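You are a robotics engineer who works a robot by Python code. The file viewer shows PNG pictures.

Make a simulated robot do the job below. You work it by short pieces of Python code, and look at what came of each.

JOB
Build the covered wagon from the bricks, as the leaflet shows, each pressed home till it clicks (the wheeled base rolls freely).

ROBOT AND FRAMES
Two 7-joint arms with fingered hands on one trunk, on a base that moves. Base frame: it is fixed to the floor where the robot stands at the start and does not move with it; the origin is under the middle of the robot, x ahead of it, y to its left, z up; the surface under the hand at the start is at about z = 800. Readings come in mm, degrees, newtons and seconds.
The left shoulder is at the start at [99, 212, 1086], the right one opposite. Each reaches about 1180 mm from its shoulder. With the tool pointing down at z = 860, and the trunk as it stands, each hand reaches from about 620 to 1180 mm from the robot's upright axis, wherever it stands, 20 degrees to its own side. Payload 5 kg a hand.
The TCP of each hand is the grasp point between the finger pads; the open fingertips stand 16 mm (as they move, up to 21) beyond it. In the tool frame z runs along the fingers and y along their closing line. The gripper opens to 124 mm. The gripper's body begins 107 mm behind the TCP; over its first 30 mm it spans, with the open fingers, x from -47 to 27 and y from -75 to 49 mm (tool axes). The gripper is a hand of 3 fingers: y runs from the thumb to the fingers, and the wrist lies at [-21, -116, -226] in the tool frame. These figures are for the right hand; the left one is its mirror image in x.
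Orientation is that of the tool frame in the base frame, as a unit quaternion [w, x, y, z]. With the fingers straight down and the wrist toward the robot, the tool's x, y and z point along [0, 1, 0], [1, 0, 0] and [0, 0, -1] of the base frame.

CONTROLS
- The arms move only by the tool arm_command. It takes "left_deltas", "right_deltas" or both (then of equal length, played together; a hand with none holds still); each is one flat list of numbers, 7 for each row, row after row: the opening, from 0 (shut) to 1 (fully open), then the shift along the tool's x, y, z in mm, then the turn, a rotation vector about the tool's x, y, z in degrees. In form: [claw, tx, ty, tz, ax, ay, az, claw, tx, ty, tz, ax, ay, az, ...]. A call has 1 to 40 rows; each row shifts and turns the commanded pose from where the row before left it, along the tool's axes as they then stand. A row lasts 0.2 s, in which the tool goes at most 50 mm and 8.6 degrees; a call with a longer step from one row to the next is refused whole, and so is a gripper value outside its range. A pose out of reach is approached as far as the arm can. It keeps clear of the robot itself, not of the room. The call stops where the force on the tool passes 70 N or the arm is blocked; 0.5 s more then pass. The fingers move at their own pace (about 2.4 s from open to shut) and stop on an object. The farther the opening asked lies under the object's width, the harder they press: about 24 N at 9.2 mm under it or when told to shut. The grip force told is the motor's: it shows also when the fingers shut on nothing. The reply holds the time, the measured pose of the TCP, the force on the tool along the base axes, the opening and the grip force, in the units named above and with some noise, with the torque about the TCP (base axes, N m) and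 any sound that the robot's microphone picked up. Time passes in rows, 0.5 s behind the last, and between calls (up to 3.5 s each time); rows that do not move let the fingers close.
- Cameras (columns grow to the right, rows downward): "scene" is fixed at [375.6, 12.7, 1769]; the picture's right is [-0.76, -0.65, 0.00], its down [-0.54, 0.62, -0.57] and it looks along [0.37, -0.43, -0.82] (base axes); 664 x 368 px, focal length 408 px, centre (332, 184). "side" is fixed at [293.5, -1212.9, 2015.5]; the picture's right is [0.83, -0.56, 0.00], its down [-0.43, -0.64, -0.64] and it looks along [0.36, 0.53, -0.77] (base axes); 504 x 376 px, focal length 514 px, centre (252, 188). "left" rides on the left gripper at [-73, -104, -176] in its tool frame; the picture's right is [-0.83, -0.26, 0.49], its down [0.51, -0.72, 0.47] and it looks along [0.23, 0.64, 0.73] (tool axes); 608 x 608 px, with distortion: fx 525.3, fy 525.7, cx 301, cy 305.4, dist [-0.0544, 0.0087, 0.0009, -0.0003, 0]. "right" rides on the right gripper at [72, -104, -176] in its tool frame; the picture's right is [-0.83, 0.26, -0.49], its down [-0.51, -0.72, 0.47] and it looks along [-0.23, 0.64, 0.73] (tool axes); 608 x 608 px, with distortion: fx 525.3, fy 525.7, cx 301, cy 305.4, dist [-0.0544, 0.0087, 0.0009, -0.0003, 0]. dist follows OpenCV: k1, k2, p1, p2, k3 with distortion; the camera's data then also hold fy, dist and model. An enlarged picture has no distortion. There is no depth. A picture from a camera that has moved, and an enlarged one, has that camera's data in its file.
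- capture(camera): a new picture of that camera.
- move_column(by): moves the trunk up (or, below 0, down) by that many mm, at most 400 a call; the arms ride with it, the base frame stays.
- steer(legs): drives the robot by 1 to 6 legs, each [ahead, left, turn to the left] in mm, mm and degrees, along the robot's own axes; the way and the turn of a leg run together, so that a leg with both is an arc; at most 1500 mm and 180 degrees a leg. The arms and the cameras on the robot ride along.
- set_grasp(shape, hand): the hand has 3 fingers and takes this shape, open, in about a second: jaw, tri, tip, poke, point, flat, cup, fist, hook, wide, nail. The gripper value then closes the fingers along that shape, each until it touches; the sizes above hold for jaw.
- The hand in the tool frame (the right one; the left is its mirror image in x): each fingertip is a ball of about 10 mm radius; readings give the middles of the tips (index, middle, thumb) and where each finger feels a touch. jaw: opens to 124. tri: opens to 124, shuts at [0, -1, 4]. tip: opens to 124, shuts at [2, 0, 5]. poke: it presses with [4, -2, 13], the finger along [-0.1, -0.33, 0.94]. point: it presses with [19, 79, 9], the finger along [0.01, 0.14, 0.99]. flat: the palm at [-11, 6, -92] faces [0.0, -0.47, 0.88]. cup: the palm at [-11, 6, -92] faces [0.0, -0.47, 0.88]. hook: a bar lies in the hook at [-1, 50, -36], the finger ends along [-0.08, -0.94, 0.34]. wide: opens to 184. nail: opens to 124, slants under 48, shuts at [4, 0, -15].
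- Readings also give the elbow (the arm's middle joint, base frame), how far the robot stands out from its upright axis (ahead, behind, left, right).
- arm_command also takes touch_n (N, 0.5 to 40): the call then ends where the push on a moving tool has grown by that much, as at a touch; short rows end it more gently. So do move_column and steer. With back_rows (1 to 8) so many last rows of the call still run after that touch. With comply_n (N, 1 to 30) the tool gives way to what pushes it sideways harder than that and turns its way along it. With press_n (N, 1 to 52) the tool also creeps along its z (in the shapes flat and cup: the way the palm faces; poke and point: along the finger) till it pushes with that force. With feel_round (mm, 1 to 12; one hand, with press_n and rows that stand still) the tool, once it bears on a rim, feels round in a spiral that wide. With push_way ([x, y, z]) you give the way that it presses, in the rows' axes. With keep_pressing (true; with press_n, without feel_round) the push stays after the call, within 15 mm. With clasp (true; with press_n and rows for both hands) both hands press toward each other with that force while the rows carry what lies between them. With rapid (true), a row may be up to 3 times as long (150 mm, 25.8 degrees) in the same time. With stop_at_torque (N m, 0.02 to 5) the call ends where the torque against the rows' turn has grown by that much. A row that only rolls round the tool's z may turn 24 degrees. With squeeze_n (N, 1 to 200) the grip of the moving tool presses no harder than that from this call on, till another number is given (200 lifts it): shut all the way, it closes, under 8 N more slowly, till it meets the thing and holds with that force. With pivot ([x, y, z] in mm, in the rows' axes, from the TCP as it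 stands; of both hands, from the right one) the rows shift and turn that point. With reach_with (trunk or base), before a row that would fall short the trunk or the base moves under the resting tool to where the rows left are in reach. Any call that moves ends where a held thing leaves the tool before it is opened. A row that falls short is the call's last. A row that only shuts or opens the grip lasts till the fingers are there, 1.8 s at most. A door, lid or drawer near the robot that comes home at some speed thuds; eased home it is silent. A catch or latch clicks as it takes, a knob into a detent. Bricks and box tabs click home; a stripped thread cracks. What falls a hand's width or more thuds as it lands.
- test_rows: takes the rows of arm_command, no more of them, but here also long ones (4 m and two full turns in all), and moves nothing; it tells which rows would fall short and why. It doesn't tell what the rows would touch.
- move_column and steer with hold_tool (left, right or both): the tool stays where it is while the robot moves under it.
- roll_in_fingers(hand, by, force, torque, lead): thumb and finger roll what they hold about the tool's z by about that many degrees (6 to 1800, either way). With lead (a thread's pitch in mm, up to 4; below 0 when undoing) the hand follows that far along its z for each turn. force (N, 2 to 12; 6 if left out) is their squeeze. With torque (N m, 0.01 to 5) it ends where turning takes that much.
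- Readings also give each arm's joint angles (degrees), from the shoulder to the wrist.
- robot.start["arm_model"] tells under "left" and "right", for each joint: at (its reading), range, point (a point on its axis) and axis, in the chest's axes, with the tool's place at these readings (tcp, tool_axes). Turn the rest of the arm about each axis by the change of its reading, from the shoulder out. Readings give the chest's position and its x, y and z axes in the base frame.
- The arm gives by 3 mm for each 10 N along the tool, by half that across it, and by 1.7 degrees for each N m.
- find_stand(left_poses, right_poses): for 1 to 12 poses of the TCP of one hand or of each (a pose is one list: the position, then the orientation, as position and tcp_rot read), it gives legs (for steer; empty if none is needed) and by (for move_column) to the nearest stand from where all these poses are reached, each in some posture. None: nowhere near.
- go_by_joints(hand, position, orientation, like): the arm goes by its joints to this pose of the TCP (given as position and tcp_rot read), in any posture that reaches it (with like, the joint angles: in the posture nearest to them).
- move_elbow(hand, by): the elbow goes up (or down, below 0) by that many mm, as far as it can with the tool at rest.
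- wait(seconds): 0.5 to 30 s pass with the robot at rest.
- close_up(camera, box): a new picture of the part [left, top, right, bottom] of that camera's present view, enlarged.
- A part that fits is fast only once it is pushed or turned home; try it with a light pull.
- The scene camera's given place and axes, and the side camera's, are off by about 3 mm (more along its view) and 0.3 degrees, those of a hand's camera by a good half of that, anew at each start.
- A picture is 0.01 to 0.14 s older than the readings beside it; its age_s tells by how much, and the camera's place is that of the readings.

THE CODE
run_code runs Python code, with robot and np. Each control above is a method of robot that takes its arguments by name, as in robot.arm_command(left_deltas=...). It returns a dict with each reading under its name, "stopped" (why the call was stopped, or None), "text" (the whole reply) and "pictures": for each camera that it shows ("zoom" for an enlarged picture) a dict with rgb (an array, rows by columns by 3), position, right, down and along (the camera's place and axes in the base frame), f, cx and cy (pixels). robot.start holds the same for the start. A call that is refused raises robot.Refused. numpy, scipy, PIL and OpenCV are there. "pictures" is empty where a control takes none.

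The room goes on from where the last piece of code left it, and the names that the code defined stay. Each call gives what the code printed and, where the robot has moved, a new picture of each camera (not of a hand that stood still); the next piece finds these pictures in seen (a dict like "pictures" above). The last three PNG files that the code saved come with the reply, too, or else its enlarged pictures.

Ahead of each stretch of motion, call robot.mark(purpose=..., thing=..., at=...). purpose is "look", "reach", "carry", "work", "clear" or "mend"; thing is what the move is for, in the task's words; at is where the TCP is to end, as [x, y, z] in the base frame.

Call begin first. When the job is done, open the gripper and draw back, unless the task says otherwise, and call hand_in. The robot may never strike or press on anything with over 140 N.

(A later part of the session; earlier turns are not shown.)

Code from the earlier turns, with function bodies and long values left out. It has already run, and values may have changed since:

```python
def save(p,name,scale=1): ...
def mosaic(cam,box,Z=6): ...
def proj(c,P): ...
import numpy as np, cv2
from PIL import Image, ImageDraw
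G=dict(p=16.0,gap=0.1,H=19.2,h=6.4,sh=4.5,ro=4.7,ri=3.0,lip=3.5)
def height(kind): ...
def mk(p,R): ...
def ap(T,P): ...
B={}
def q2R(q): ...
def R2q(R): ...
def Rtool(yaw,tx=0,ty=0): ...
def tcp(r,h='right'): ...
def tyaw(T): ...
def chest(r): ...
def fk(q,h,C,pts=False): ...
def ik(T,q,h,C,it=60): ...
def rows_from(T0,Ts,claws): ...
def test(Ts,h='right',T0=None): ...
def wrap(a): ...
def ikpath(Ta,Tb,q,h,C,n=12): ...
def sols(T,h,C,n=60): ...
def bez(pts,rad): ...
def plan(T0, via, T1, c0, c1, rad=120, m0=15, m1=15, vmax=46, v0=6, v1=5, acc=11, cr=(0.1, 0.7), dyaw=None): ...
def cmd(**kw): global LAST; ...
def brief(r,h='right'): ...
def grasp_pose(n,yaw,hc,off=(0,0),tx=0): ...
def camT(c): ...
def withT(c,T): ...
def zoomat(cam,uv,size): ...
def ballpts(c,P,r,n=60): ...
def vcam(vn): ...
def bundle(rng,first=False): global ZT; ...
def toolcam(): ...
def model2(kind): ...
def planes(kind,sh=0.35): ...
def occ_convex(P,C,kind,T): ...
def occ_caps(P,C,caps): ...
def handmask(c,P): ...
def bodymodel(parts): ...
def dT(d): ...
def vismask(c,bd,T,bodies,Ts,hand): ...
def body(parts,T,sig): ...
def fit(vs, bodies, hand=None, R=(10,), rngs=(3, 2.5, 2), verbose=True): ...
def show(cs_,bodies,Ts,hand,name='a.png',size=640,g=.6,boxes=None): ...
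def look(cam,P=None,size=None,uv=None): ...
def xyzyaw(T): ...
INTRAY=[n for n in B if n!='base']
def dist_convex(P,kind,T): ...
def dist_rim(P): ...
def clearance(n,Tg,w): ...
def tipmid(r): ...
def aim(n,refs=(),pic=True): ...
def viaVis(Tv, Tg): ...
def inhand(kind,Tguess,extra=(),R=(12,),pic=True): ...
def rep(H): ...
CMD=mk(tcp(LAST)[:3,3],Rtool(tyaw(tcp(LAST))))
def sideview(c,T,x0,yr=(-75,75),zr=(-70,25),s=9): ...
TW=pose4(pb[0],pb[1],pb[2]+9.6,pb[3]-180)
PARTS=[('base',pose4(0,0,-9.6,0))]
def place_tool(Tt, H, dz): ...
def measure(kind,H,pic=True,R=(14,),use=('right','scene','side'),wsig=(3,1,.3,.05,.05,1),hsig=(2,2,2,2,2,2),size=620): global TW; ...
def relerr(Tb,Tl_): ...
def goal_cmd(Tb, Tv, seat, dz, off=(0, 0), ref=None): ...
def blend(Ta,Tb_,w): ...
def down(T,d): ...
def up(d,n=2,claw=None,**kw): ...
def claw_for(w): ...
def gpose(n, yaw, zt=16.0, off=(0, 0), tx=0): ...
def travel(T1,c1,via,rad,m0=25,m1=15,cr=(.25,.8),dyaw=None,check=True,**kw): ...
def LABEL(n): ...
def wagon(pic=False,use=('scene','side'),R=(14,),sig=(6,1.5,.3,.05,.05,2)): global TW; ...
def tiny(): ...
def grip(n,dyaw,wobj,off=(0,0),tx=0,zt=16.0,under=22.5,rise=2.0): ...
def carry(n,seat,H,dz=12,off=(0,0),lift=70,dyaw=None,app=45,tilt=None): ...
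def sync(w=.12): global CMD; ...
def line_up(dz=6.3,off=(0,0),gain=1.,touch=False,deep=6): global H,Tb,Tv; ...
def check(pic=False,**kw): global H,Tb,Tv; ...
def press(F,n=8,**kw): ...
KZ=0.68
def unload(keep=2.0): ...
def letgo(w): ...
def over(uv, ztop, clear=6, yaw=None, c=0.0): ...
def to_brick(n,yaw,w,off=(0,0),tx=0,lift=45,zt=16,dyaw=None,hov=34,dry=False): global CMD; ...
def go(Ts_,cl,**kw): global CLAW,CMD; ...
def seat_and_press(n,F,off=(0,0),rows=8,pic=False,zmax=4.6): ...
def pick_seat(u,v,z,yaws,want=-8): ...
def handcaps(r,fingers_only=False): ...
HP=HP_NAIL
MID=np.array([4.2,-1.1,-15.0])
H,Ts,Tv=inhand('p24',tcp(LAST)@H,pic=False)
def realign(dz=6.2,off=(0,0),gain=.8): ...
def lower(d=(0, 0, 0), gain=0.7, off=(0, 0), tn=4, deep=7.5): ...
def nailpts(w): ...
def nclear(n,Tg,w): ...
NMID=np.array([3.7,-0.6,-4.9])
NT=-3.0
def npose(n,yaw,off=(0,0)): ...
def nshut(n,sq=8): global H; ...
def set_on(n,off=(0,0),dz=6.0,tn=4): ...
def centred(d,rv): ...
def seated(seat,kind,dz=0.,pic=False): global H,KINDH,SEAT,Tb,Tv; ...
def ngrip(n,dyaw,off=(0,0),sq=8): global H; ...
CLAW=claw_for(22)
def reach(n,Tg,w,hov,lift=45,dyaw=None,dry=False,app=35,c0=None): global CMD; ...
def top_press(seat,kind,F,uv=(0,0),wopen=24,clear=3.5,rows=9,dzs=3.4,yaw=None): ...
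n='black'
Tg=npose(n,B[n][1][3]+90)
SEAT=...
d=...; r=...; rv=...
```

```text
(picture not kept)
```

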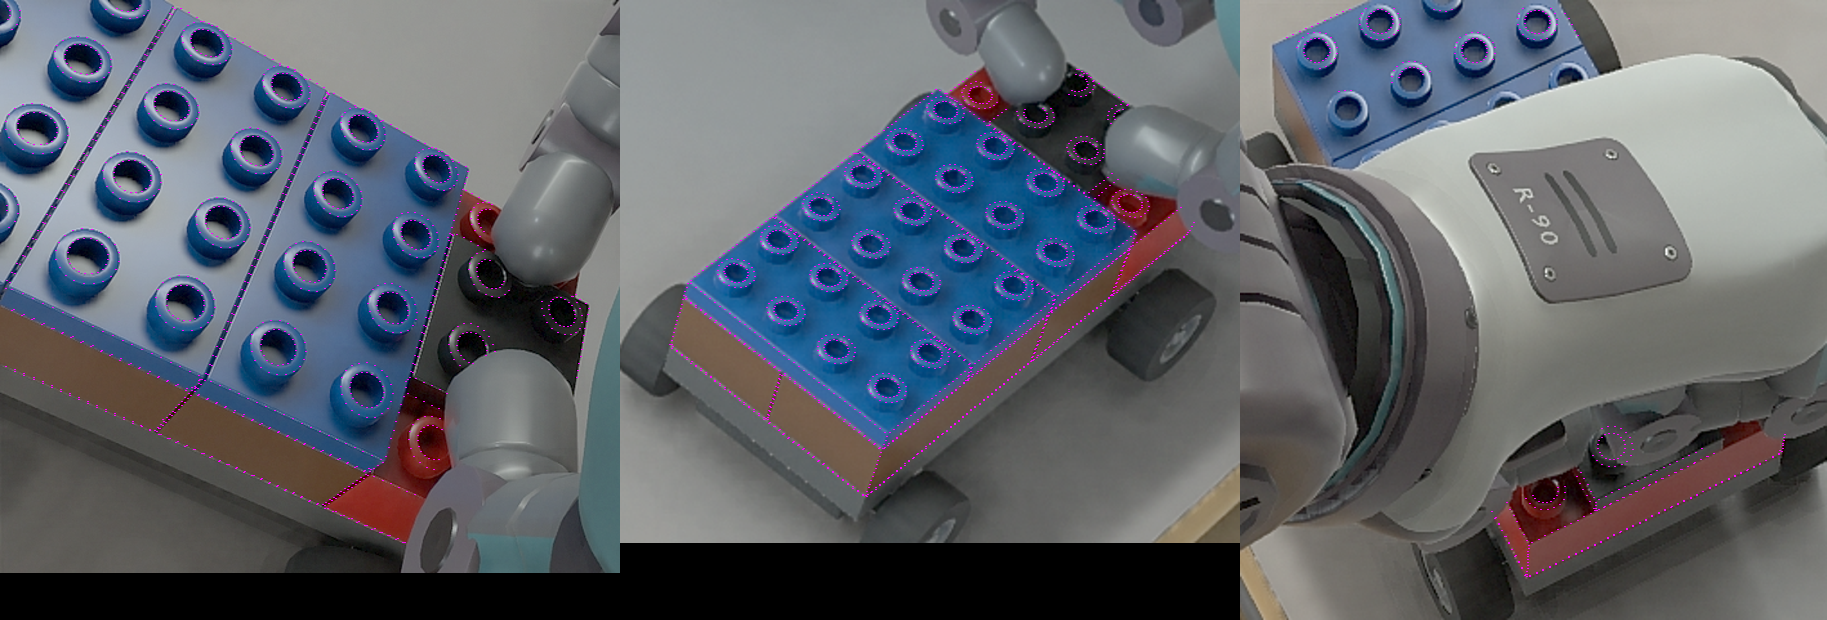

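```python
PARTS.append(('p22',SEAT))
robot.mark(purpose='clear',thing='black plate',at=[617,-836,895])
unload(1.5); letgo(24)
n='green'; Tg=npose(n,B[n][1][3]+90); print(tyaw(Tg),nclear(n,Tg,23))
r=reach(n,Tg,22,16,app=40)
if r:
    sync(.3); wagon()
    ok=ngrip(n,90); print(ok)
    SEAT=pick_seat(48,0,25.6,(0,90,180,-90),want=-8); KINDH='b22'
    if ok:
        r=carry(n,SEAT,H,13,(1,0),tilt=True)
        if r: check(True)
```

```text
t 221.0 p [ 618.2 -837.1  852.4] yaw -10.1 tilt [-3.4 -0.3] F [-1.7, 0.1, 1.4] w 15.5 gf 6.8 tips [5.0, 17.3, -13.6] [2.8, -20.6, -17.0] q [141, 98, -102, 84, 91, -51, -6] el [72, -692, 1062] stopped: None
    {'right_touch': [[9.2, 10.7, -4.3], None, [7.6, -14.4, -6.4]]}
t 222.1 p [ 618.6 -837.1  852.2] yaw -10.1 tilt [-3.4 -0.3] F [0.6, 0.1, 0.6] w 24.4 gf 0.1 tips [5.1, 21.0, -14.1] [1.4, -23.9, -17.4] q [141, 98, -102, 84, 91, -51, -5] el [72, -692, 1062] stopped: None
    {'right_mean force': [-0.39, -0.09, 0.62], 'right_touch': [None, None, [-2.8, -17.2, -5.7]]}
-10.348154918827134 [('archA', 39.8), ('tan', 61.7)]
  way error [2.2 0.5 2.3]
t 226.8 p [ 859.6 -143.5  837.6] yaw -10.2 tilt [-3.2 -0.1] F [0.4, 1.3, 0.5] w 21.7 gf 0.1 tips [5.1, 21.0, -14.1] [2.8, -20.2, -15.7] q [132, 42, -101, 102, 53, -71, 80] el [480, -502, 1118] stopped: None
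  fit: scene/0 56% of 2381 | side/0 89% of 2357
  wagon [ 623.2  -786.29  831.86  -97.58] moved [-0.14 -2.13 -0.01  0.2 ]
  fit: right/0 92% of 189 | right/1 86% of 206
  brick moved [0.03 0.09 0.   0.16] tool vis-cmd [-0.01 -0.29  0.08] 0.25
t 228.8 p [ 856.6 -145.1  820.1] yaw -10.2 tilt [-3.2 -0.1] F [0.3, 0.4, 0.2] w 21.4 gf 0.1 tips [5.1, 21.0, -14.1] [2.3, -22.9, -15.8] q [131, 42, -102, 102, 52, -70, 81] el [478, -502, 1111] stopped: stopped in row 8 (right hand): the force on the tool changed by as much as was asked; the commanded pose now lies on the row's line, as far along as the tool got
    {'stopped in row 8 (right hand)': "the force on the tool changed by as much as was asked; the commanded pose now lies on the row's line, as far along as the tool got"}
  fit: right/0 92% of 233 | right/1 88% of 223
  brick moved [ 0.    0.05 -0.    0.04] tool vis-cmd [ 0.71 -0.3  -0.69] 0.21
  grip point off by [ 1.53 -0.13  0.07]
t 230.8 p [ 856.4 -145.   819.6] yaw -10.2 tilt [-3.2  0. ] F [0.5, -0.1, 4.2] w 16.5 gf 8.1 tips [5.5, 18.2, -14.1] [2.7, -19.7, -16.3] q [131, 42, -102, 102, 52, -70, 81] el [477, -503, 1107] stopped: None
    {'right_mean force': [0.09, -0.13, 3.11], 'right_touch': [[7.9, 11.4, -5.2], None, [9.1, -13.1, -7.5]]}
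t 231.9 p [ 856.8 -145.6  828. ] yaw -10.6 tilt [-2.9  0.1] F [-0.2, -0.2, -0.8] w 15.6 gf 3.6 tips [5.3, 16.4, -13.9] [2.2, -19.6, -15.6] q [132, 42, -102, 102, 52, -71, 80] el [478, -504, 1114] stopped: None
    {'right_touch': [[8.3, 11.1, -5.1], None, [9.0, -13.1, -5.3]]}
  fit: right/0 90% of 172
  in hand: bottom centre [ 2.9  -1.89 14.18] up [0.14 2.73] x-axis heading 177.2
True
  way error [-2.7  0.9  0.2]
t 236.9 p [ 614.7 -837.1  884.9] yaw -10.9 tilt [-2.6 -0.1] F [0.7, 0.3, -1.0] w 15.3 gf 3.5 tips [5.3, 16.4, -13.9] [2.2, -19.6, -15.6] q [140, 98, -98, 84, 90, -55, -4] el [68, -690, 1071] stopped: None
    {'right_touch': [[9.7, 12.2, -4.6], None, [8.9, -13.1, -6.2]]}
  fit: right/0 90% of 189 | right/1 85% of 1465 | scene/0 81% of 193 | scene/1 85% of 2198 | side/0 77% of 99 | side/1 88% of 353
  wagon [ 623.31 -786.23  831.84  -97.58] tool vis-read [-0.97  1.09 -0.23] vis-cmd [-3.68  1.95 -0.05]
  brick from its seat (u,v,z) [-0.73 -3.91 12.46] turn about u,v,z [-0.61  1.25 -0.05]
  in hand: bottom centre [ 3.32 -1.83 14.69] up [-1.34  3.3 ] x-axis heading 176.85
at 237 s; pictures: scene, right, side, none.png, a.png
```

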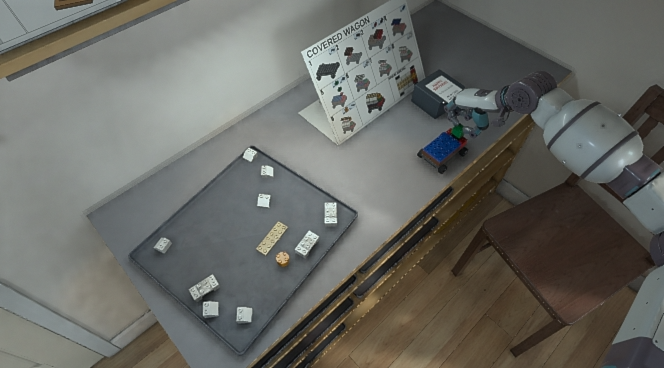

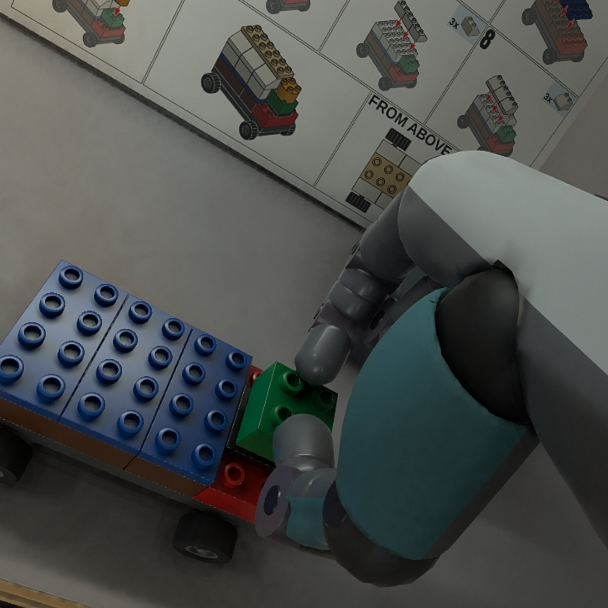

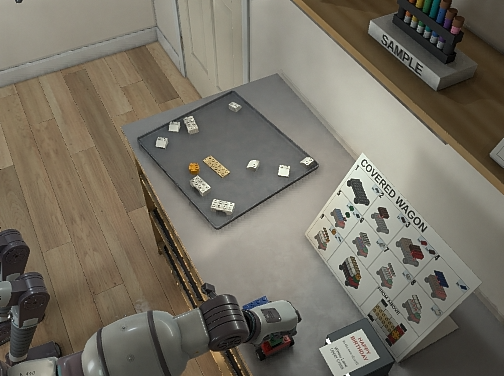

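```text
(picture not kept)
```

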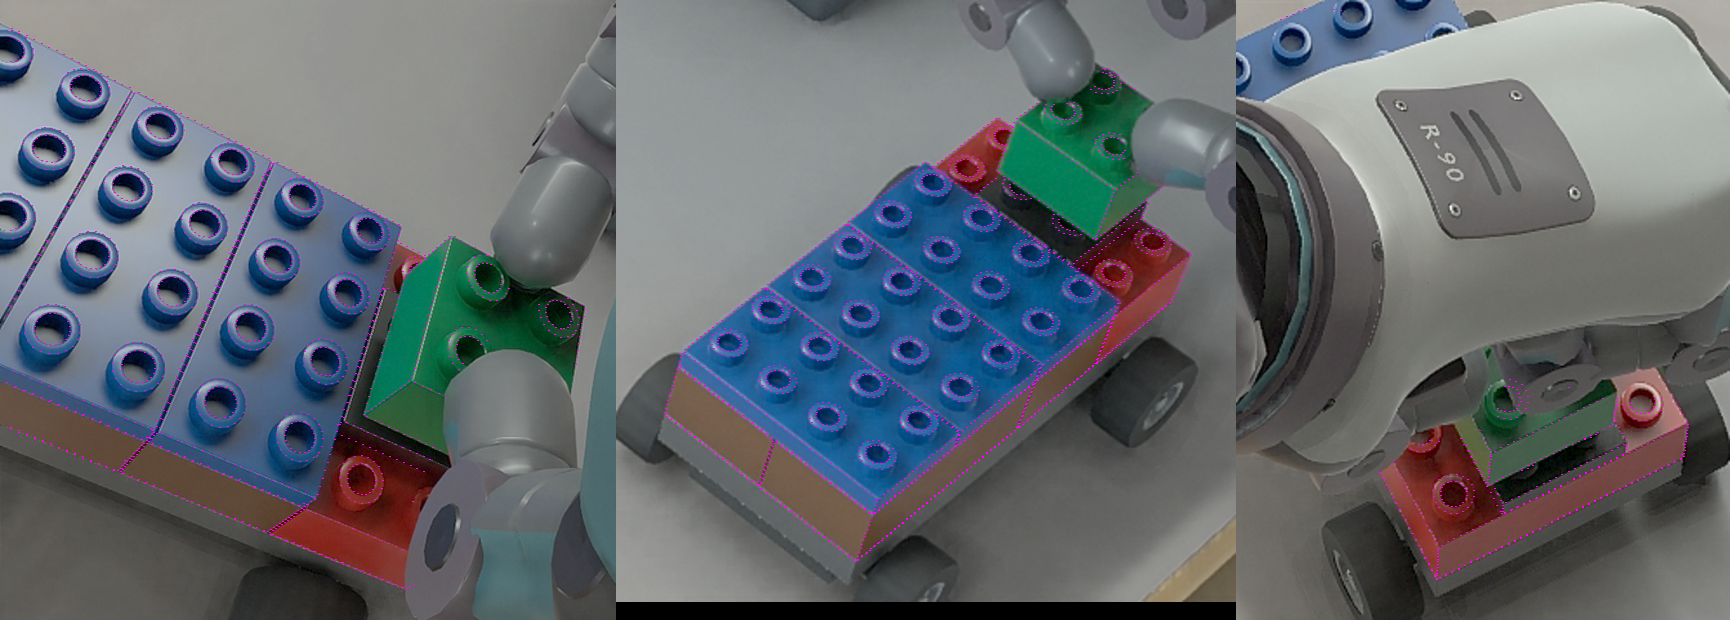

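```python
d,rv=set_on(n,(0,0)); print(centred(d,rv))
if centred(d,rv):
    r=press(22,8); d,rv=check(True)
```

```text
t 237.8 p [ 619.2 -837.7  878.7] yaw -10.5 tilt [-3.2 -0.4] F [0.4, -0.4, -0.9] w 15.2 gf 3.8 tips [5.3, 16.4, -13.9] [2.2, -19.6, -15.6] q [139, 98, -99, 84, 90, -54, -4] el [68, -690, 1070] stopped: None
    {'right_touch': [[9.0, 11.8, -5.1], None, [8.8, -12.9, -5.3]]}
  fit: right/0 89% of 183 | right/1 84% of 1430 | scene/0 73% of 187 | scene/1 86% of 2141 | side/0 79% of 102 | side/1 86% of 344
  wagon [ 623.2  -786.24  831.77  -97.57] tool vis-read [-0.92  0.52  0.02] vis-cmd [-0.09  0.82  0.21]
  brick from its seat (u,v,z) [-0.05  1.04  6.5 ] turn about u,v,z [-0.02  0.72  0.33]
  in hand: bottom centre [ 3.32 -1.8  14.74] up [-1.37  3.36] x-axis heading 176.8
t 239.7 p [ 619.1 -837.1  875.3] yaw -10.5 tilt [-3.4 -1.3] F [0.9, -0.3, 0.0] w 15.5 gf 6.6 tips [5.3, 16.4, -13.9] [3.0, -20.2, -16.4] q [138, 98, -99, 84, 89, -53, -4] el [70, -688, 1073] stopped: stopped in row 7 (right hand): the force on the tool changed by as much as was asked; the commanded pose now lies on the row's line, as far along as the tool got
    {'right_touch': [[8.3, 11.1, -5.1], None, [8.1, -13.8, -5.6]], 'stopped in row 7 (right hand)': "the force on the tool changed by as much as was asked; the commanded pose now lies on the row's line, as far along as the tool got"}
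  fit: right/0 89% of 185 | right/1 85% of 1399 | scene/0 86% of 189 | scene/1 86% of 2150 | side/0 66% of 122 | side/1 86% of 338
  wagon [ 623.44 -786.07  831.75  -97.46] tool vis-read [-1.12  0.2  -0.63] vis-cmd [-0.34  0.57  4.94]
  brick from its seat (u,v,z) [0.06 0.01 3.01] turn about u,v,z [-0.4  -0.76  0.01]
  in hand: bottom centre [ 3.3  -2.15 14.15] up [-0.5  3.7] x-axis heading 176.98
True
t 241.5 p [ 618.9 -836.7  870.5] yaw -10.5 tilt [-3.9 -1.3] F [-2.3, -0.3, 21.4] w 18.7 gf 7.8 tips [4.4, 17.8, -14.5] [2.7, -21.0, -18.6] q [138, 98, -99, 84, 90, -51, -4] el [68, -688, 1072] stopped: None
    {'right_mean force': [-2.03, 0.07, 14.94], 'right_touch': [[9.2, 9.7, -6.1], None, [5.0, -14.6, -7.8]], 'heard': 'click'}
  fit: right/0 86% of 195 | right/1 85% of 1401 | scene/0 77% of 210 | scene/1 86% of 2149 | side/0 66% of 116 | side/1 87% of 346
  wagon [ 623.61 -785.25  831.72  -97.44] tool vis-read [-0.4   0.3  -0.74] vis-cmd [-0.6   0.7  -5.54]
  brick from its seat (u,v,z) [ 0.03 -0.07 -0.12] turn about u,v,z [-0.37 -0.16 -0.08]
  in hand: bottom centre [ 3.53 -2.61 12.35] up [-1.04  4.16] x-axis heading 177.08
at 242 s; pictures: scene, right, side, none.png, a.png
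```

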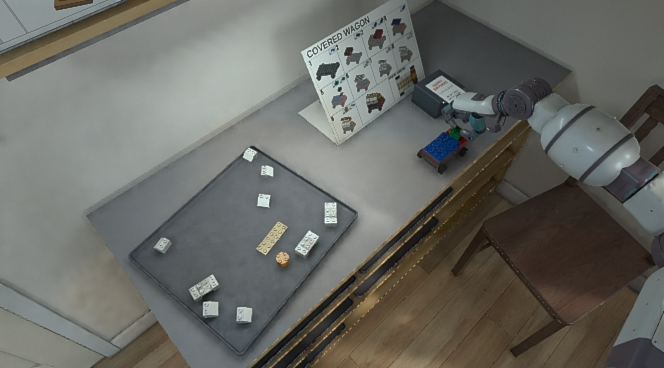

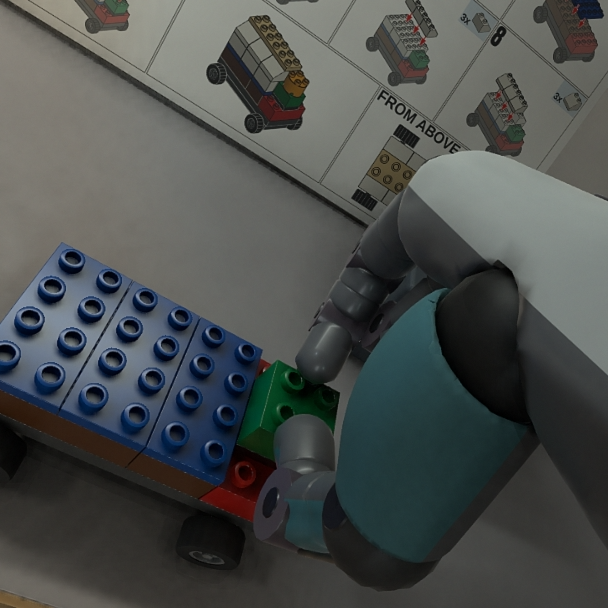

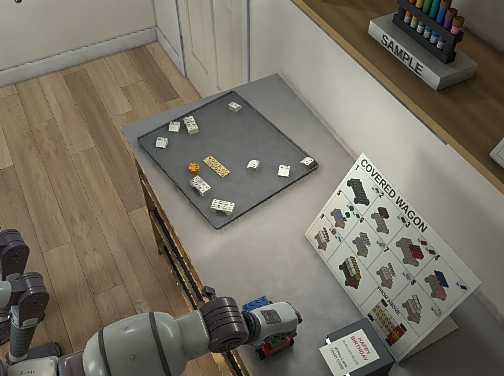

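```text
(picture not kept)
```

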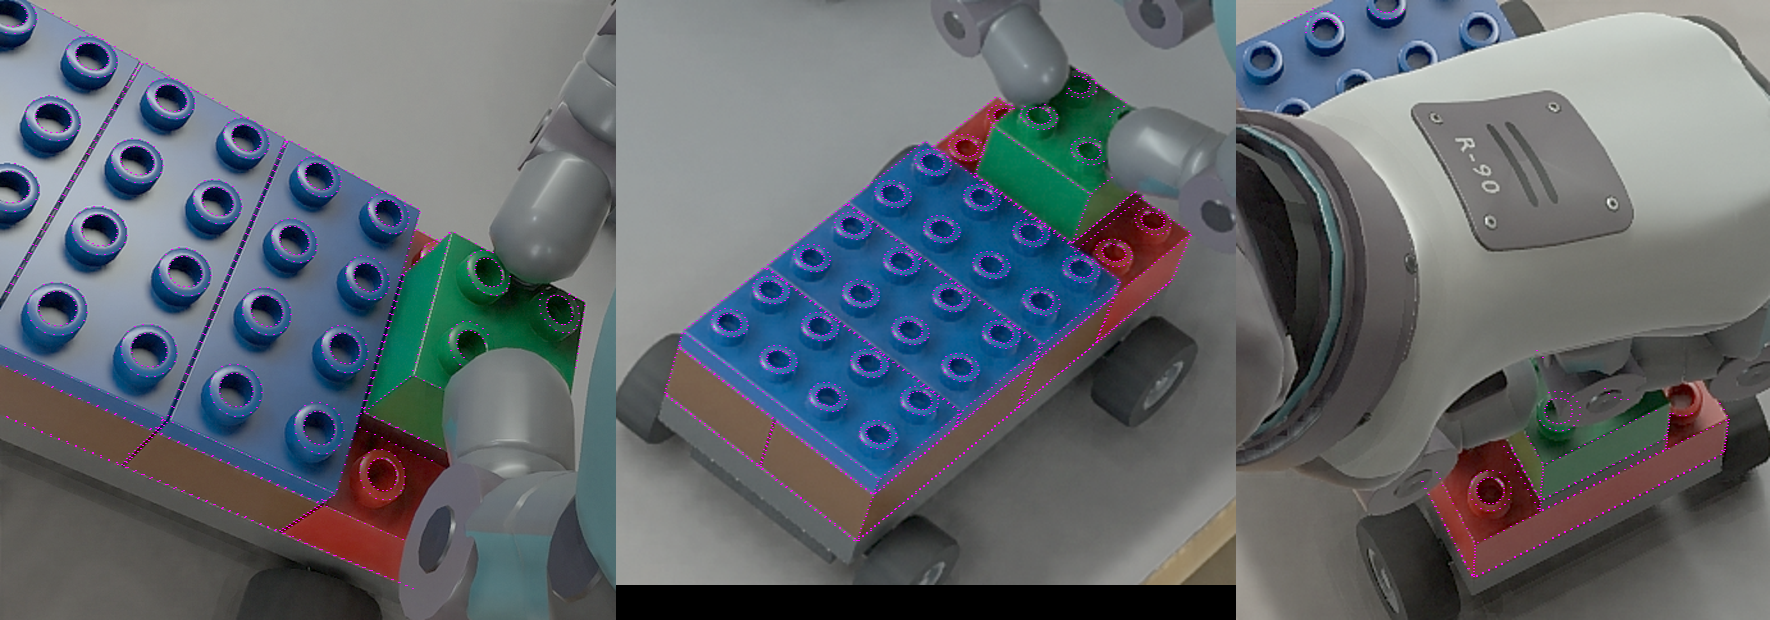

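```python
import inspect
names=[k for k,v in list(globals().items()) if callable(v) and getattr(v,'__module__',None) in (None,'__main__',globals().get('__name__')) and hasattr(v,'__code__')]
print(names)
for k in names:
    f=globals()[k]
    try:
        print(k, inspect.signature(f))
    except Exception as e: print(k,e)
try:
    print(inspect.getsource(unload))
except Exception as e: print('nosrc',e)
print(PARTS); print(INTRAY); print(CLAW, CMD)
```

```text
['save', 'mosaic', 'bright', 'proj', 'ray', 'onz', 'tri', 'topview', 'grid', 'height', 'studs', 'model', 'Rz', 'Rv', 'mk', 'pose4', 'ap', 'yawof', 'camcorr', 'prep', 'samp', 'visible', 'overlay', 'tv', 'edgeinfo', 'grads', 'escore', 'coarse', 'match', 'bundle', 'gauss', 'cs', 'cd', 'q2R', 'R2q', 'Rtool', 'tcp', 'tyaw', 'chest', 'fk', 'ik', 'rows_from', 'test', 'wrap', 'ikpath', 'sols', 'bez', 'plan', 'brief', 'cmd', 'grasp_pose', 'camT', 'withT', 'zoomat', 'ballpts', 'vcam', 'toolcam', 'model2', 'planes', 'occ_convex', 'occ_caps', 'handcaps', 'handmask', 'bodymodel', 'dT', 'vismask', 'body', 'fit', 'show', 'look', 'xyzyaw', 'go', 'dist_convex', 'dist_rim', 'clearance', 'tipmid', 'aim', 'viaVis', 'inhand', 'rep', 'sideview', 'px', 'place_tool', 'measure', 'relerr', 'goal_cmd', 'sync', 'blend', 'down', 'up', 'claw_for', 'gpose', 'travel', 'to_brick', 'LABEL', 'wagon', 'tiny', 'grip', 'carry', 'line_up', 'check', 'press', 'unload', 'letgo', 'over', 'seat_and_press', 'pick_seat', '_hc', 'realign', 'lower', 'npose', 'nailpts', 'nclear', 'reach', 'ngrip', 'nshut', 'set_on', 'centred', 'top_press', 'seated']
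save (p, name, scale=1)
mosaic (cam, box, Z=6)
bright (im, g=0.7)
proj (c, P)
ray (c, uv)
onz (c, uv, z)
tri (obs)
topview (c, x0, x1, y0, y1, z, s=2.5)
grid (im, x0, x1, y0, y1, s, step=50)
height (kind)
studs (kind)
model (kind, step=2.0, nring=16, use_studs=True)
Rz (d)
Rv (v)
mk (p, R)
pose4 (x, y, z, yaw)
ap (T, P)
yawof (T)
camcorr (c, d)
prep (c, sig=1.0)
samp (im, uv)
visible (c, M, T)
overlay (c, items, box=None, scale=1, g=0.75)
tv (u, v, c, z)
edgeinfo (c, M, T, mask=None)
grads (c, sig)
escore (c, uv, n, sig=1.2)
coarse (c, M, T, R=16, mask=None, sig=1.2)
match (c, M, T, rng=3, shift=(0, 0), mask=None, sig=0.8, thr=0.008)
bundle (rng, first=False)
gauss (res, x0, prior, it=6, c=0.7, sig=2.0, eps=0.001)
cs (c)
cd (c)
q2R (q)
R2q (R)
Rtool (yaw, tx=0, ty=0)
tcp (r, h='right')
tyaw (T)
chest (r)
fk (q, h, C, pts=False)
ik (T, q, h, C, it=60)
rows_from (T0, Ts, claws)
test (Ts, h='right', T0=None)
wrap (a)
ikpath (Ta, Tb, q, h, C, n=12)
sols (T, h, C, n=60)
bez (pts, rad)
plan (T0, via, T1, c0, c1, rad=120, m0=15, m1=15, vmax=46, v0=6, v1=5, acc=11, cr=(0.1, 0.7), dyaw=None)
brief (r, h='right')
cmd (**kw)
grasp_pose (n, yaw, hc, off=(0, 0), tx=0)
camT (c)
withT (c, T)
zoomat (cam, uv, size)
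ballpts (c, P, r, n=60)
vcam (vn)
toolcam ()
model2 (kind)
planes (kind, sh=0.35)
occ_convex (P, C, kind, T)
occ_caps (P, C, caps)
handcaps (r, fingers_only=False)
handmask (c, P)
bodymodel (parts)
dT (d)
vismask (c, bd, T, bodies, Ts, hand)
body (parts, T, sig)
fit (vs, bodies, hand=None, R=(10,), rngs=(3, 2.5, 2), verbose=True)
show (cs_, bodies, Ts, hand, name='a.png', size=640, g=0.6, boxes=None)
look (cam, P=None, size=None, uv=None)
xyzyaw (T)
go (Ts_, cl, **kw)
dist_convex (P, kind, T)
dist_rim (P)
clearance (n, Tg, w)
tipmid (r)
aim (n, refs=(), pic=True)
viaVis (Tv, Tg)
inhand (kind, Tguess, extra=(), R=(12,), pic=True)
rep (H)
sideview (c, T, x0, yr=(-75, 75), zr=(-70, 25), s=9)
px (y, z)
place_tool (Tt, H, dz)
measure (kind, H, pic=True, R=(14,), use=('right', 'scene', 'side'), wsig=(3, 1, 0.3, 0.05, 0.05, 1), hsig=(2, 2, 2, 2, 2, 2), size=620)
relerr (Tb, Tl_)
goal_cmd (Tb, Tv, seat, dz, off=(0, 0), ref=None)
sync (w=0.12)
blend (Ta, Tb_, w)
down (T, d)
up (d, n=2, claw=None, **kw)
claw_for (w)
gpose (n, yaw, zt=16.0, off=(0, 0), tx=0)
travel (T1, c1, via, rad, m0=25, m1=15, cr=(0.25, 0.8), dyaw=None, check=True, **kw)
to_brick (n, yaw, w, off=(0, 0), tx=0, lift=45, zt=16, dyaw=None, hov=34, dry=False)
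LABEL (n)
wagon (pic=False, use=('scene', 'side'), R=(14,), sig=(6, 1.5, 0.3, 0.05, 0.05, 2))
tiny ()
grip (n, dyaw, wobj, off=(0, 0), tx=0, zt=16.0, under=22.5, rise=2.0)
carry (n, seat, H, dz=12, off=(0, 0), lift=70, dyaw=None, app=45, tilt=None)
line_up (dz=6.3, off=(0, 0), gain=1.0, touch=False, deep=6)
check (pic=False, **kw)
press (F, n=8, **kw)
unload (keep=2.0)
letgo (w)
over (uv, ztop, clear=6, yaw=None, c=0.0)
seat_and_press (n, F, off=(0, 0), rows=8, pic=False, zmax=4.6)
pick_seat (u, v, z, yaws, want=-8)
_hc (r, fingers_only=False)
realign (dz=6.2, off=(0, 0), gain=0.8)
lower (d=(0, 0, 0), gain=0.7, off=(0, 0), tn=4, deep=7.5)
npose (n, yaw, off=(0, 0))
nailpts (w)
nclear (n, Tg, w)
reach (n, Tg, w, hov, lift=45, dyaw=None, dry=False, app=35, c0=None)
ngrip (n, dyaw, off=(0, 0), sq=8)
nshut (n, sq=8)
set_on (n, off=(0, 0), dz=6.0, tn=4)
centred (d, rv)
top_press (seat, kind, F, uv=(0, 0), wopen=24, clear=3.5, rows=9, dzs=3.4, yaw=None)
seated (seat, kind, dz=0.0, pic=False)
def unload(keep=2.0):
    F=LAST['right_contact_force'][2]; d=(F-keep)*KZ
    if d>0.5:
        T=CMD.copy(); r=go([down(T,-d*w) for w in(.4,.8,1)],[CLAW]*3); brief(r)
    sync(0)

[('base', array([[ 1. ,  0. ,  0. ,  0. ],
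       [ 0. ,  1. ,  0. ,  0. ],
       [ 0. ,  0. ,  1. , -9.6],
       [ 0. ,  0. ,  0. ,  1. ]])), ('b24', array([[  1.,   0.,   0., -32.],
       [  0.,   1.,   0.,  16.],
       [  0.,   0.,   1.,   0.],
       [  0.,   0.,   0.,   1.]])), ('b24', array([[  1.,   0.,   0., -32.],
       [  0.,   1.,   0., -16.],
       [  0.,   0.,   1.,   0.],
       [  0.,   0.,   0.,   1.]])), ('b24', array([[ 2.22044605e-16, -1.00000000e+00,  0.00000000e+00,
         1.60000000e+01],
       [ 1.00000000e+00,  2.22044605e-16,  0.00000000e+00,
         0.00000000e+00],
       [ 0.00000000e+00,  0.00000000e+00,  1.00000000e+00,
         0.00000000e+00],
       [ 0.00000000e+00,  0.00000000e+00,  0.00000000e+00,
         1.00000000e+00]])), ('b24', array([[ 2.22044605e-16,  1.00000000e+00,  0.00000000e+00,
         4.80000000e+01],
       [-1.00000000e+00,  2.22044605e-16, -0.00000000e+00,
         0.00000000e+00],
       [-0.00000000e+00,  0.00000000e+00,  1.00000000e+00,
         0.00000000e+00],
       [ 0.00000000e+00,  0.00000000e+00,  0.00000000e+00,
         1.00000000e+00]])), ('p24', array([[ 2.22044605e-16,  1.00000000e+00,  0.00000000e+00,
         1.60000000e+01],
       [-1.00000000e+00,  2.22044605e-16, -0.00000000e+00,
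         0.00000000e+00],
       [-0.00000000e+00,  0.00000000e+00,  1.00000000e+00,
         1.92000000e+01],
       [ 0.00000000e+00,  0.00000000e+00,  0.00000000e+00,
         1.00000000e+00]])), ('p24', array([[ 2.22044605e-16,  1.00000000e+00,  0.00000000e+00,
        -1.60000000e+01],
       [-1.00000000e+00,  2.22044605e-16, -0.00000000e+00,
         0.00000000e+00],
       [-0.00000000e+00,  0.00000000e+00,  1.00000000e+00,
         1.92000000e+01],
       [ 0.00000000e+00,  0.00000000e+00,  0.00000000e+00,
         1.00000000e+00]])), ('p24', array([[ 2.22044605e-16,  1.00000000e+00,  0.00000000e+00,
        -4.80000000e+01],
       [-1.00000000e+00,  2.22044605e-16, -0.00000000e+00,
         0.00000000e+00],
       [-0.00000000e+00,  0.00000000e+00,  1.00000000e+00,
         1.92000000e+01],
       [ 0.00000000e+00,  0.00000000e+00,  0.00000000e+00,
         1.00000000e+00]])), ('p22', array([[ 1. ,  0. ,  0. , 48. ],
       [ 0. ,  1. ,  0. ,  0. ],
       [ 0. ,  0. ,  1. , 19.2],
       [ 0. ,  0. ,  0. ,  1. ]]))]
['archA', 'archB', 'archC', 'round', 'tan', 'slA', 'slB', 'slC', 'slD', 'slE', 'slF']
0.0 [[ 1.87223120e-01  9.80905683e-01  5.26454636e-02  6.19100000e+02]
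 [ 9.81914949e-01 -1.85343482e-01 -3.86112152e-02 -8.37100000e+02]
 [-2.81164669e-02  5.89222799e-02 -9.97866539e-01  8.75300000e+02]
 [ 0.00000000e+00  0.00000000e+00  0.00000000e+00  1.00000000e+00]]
at 242 s; pictures: none, as the robot has not moved
```

```python
a=robot.capture(camera='scene')['pictures']['scene']; b=robot.capture(camera='side')['pictures']['side']
save(a,'s1.png',2); save(b,'s2.png',2)
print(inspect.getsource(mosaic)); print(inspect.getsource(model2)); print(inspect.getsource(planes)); print(G); print(HP, NT, NMID, MID, KZ)
print({k:(v[0],np.round(v[1],1).tolist()) for k,v in B.items() if k in INTRAY})
print(proj(b,np.array([[840,-610,800],[1100,-1000,800]])), proj(a,np.array([[840,-610,800],[1100,-1000,800]])))
```

```text
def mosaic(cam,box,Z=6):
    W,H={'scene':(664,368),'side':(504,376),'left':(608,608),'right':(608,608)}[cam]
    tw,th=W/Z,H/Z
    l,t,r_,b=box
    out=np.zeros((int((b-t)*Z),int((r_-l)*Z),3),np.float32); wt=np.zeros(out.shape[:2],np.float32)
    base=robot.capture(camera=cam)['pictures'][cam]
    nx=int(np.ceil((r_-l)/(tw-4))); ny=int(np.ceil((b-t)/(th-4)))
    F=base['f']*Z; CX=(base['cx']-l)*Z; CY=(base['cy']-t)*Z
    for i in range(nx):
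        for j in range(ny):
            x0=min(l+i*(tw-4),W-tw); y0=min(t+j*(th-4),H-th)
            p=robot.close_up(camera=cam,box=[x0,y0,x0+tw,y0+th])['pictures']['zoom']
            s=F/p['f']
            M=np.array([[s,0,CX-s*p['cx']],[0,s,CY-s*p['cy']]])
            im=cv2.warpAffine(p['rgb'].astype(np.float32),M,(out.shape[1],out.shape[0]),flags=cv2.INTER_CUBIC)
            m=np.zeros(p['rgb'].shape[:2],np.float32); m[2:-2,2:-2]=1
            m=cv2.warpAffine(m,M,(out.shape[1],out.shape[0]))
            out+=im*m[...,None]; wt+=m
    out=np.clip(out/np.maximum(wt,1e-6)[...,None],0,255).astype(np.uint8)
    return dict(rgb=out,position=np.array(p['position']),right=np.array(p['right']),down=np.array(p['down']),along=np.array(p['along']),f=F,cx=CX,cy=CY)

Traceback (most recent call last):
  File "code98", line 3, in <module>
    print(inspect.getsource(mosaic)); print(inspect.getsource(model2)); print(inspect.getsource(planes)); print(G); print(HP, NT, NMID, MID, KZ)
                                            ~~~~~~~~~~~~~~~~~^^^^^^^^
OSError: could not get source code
at 242 s; pictures: s1.png, s2.png
```

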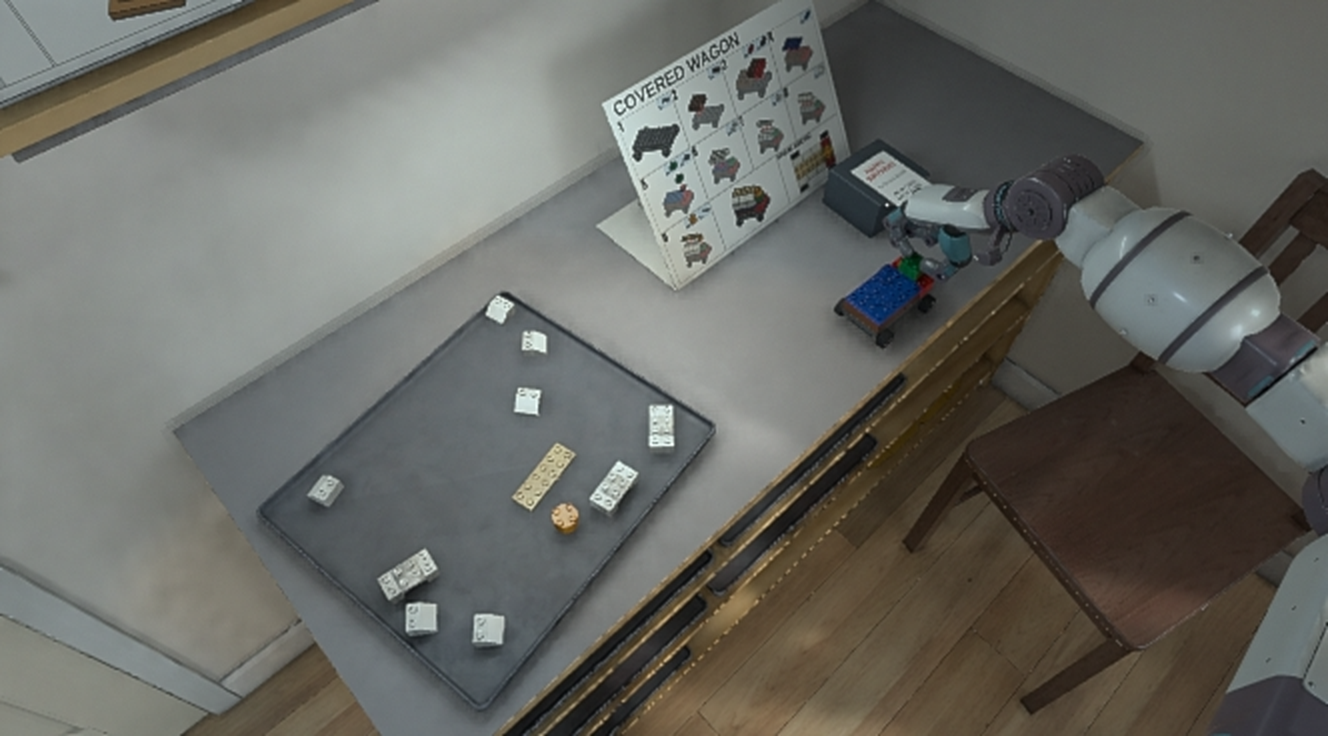

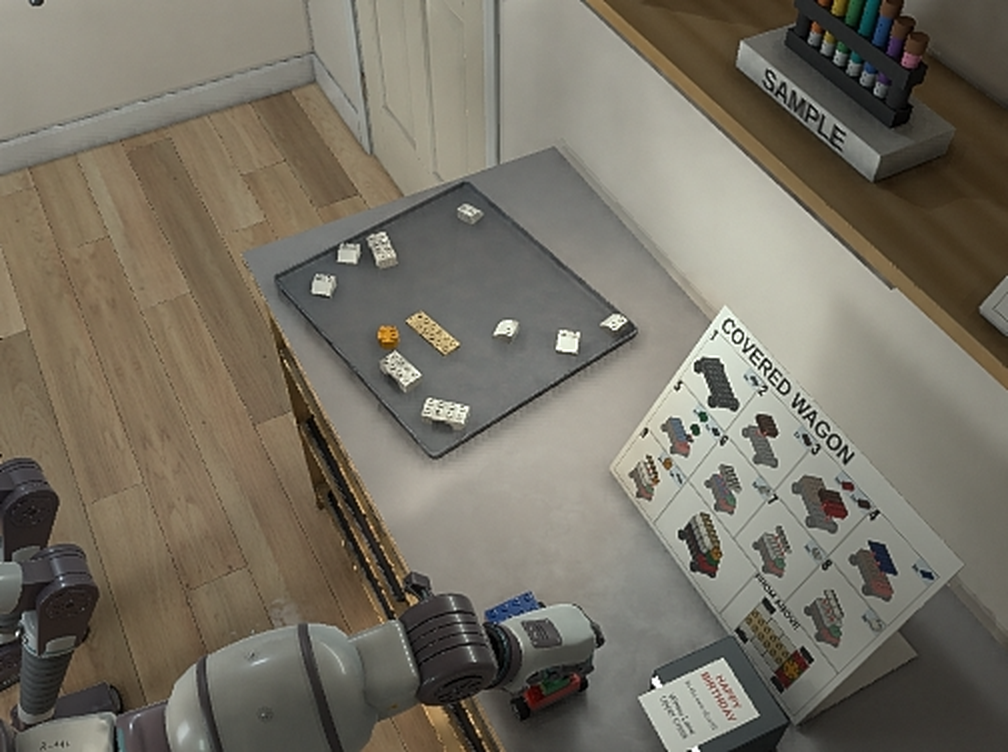

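```python
print(G); print(HP, NT, NMID, MID, KZ)
print({k:(v[0],np.round(v[1],1).tolist()) for k,v in B.items() if k in INTRAY})
m=mosaic('scene',[298,0,428,148]); 
src=np.float32([[603,104],[812,-8],[849,155],[678,288]])/2
src=(src-[298,0])*6
Mx=cv2.getPerspectiveTransform(np.float32(src),np.float32([[0,0],[1500,0],[1500,1200],[0,1200]]))
Image.fromarray(cv2.warpPerspective(m['rgb'],Mx,(1500,1200),flags=cv2.INTER_CUBIC)).save('l1.png')
m2=mosaic('side',[300,148,486,366])
src=np.float32([[725,305],[962,567],[796,722],[611,468]])/2
src=(src-[300,148])*6
Mx=cv2.getPerspectiveTransform(np.float32(src),np.float32([[0,0],[1500,0],[1500,1200],[0,1200]]))
Image.fromarray(cv2.warpPerspective(m2['rgb'],Mx,(1500,1200),flags=cv2.INTER_CUBIC)).save('l2.png')
```

```text
{'p': 16.0, 'gap': 0.23, 'H': 19.2, 'h': 6.35, 'sh': np.float64(4.114228541333831), 'ro': np.float64(4.559442667876077), 'ri': np.float64(2.9334417314002543), 'lip': 7.05}
[[443. 283.]
 [405. 308.]
 [365. 358.]
 [340. 415.]
 [331. 483.]
 [316. 510.]
 [322. 560.]
 [380. 594.]
 [425. 582.]
 [545. 440.]
 [640. 600.]
 [640. 200.]
 [470. 148.]
 [423. 158.]
 [398. 200.]
 [402. 250.]] -3.0 [ 3.7 -0.6 -4.9] [  4.2  -1.1 -15. ] 0.68
{'archA': ('arch', [834.6, -51.2, 805.0, -102.6]), 'archB': ('arch', [725.5, -298.3, 805.0, -82.4]), 'archC': ('arch', [738.1, -405.0, 805.0, -48.7]), 'round': ('round', [744.5, -228.0, 805.0, -119.0]), 'tan': ('p26', [809.4, -253.9, 805.0, -81.9]), 'slA': ('slope', [1052.6, -402.1, 805.0, -170.6]), 'slB': ('slope', [970.0, -393.6, 805.0, -45.5]), 'slC': ('slope', [904.9, -317.7, 805.0, -147.3]), 'slD': ('slope', [783.6, -28.2, 805.0, -41.8]), 'slE': ('slope', [713.8, -70.1, 805.0, -46.2]), 'slF': ('slope', [1009.4, -54.6, 805.0, 105.9])}
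at 242 s; pictures: l1.png, l2.png
```

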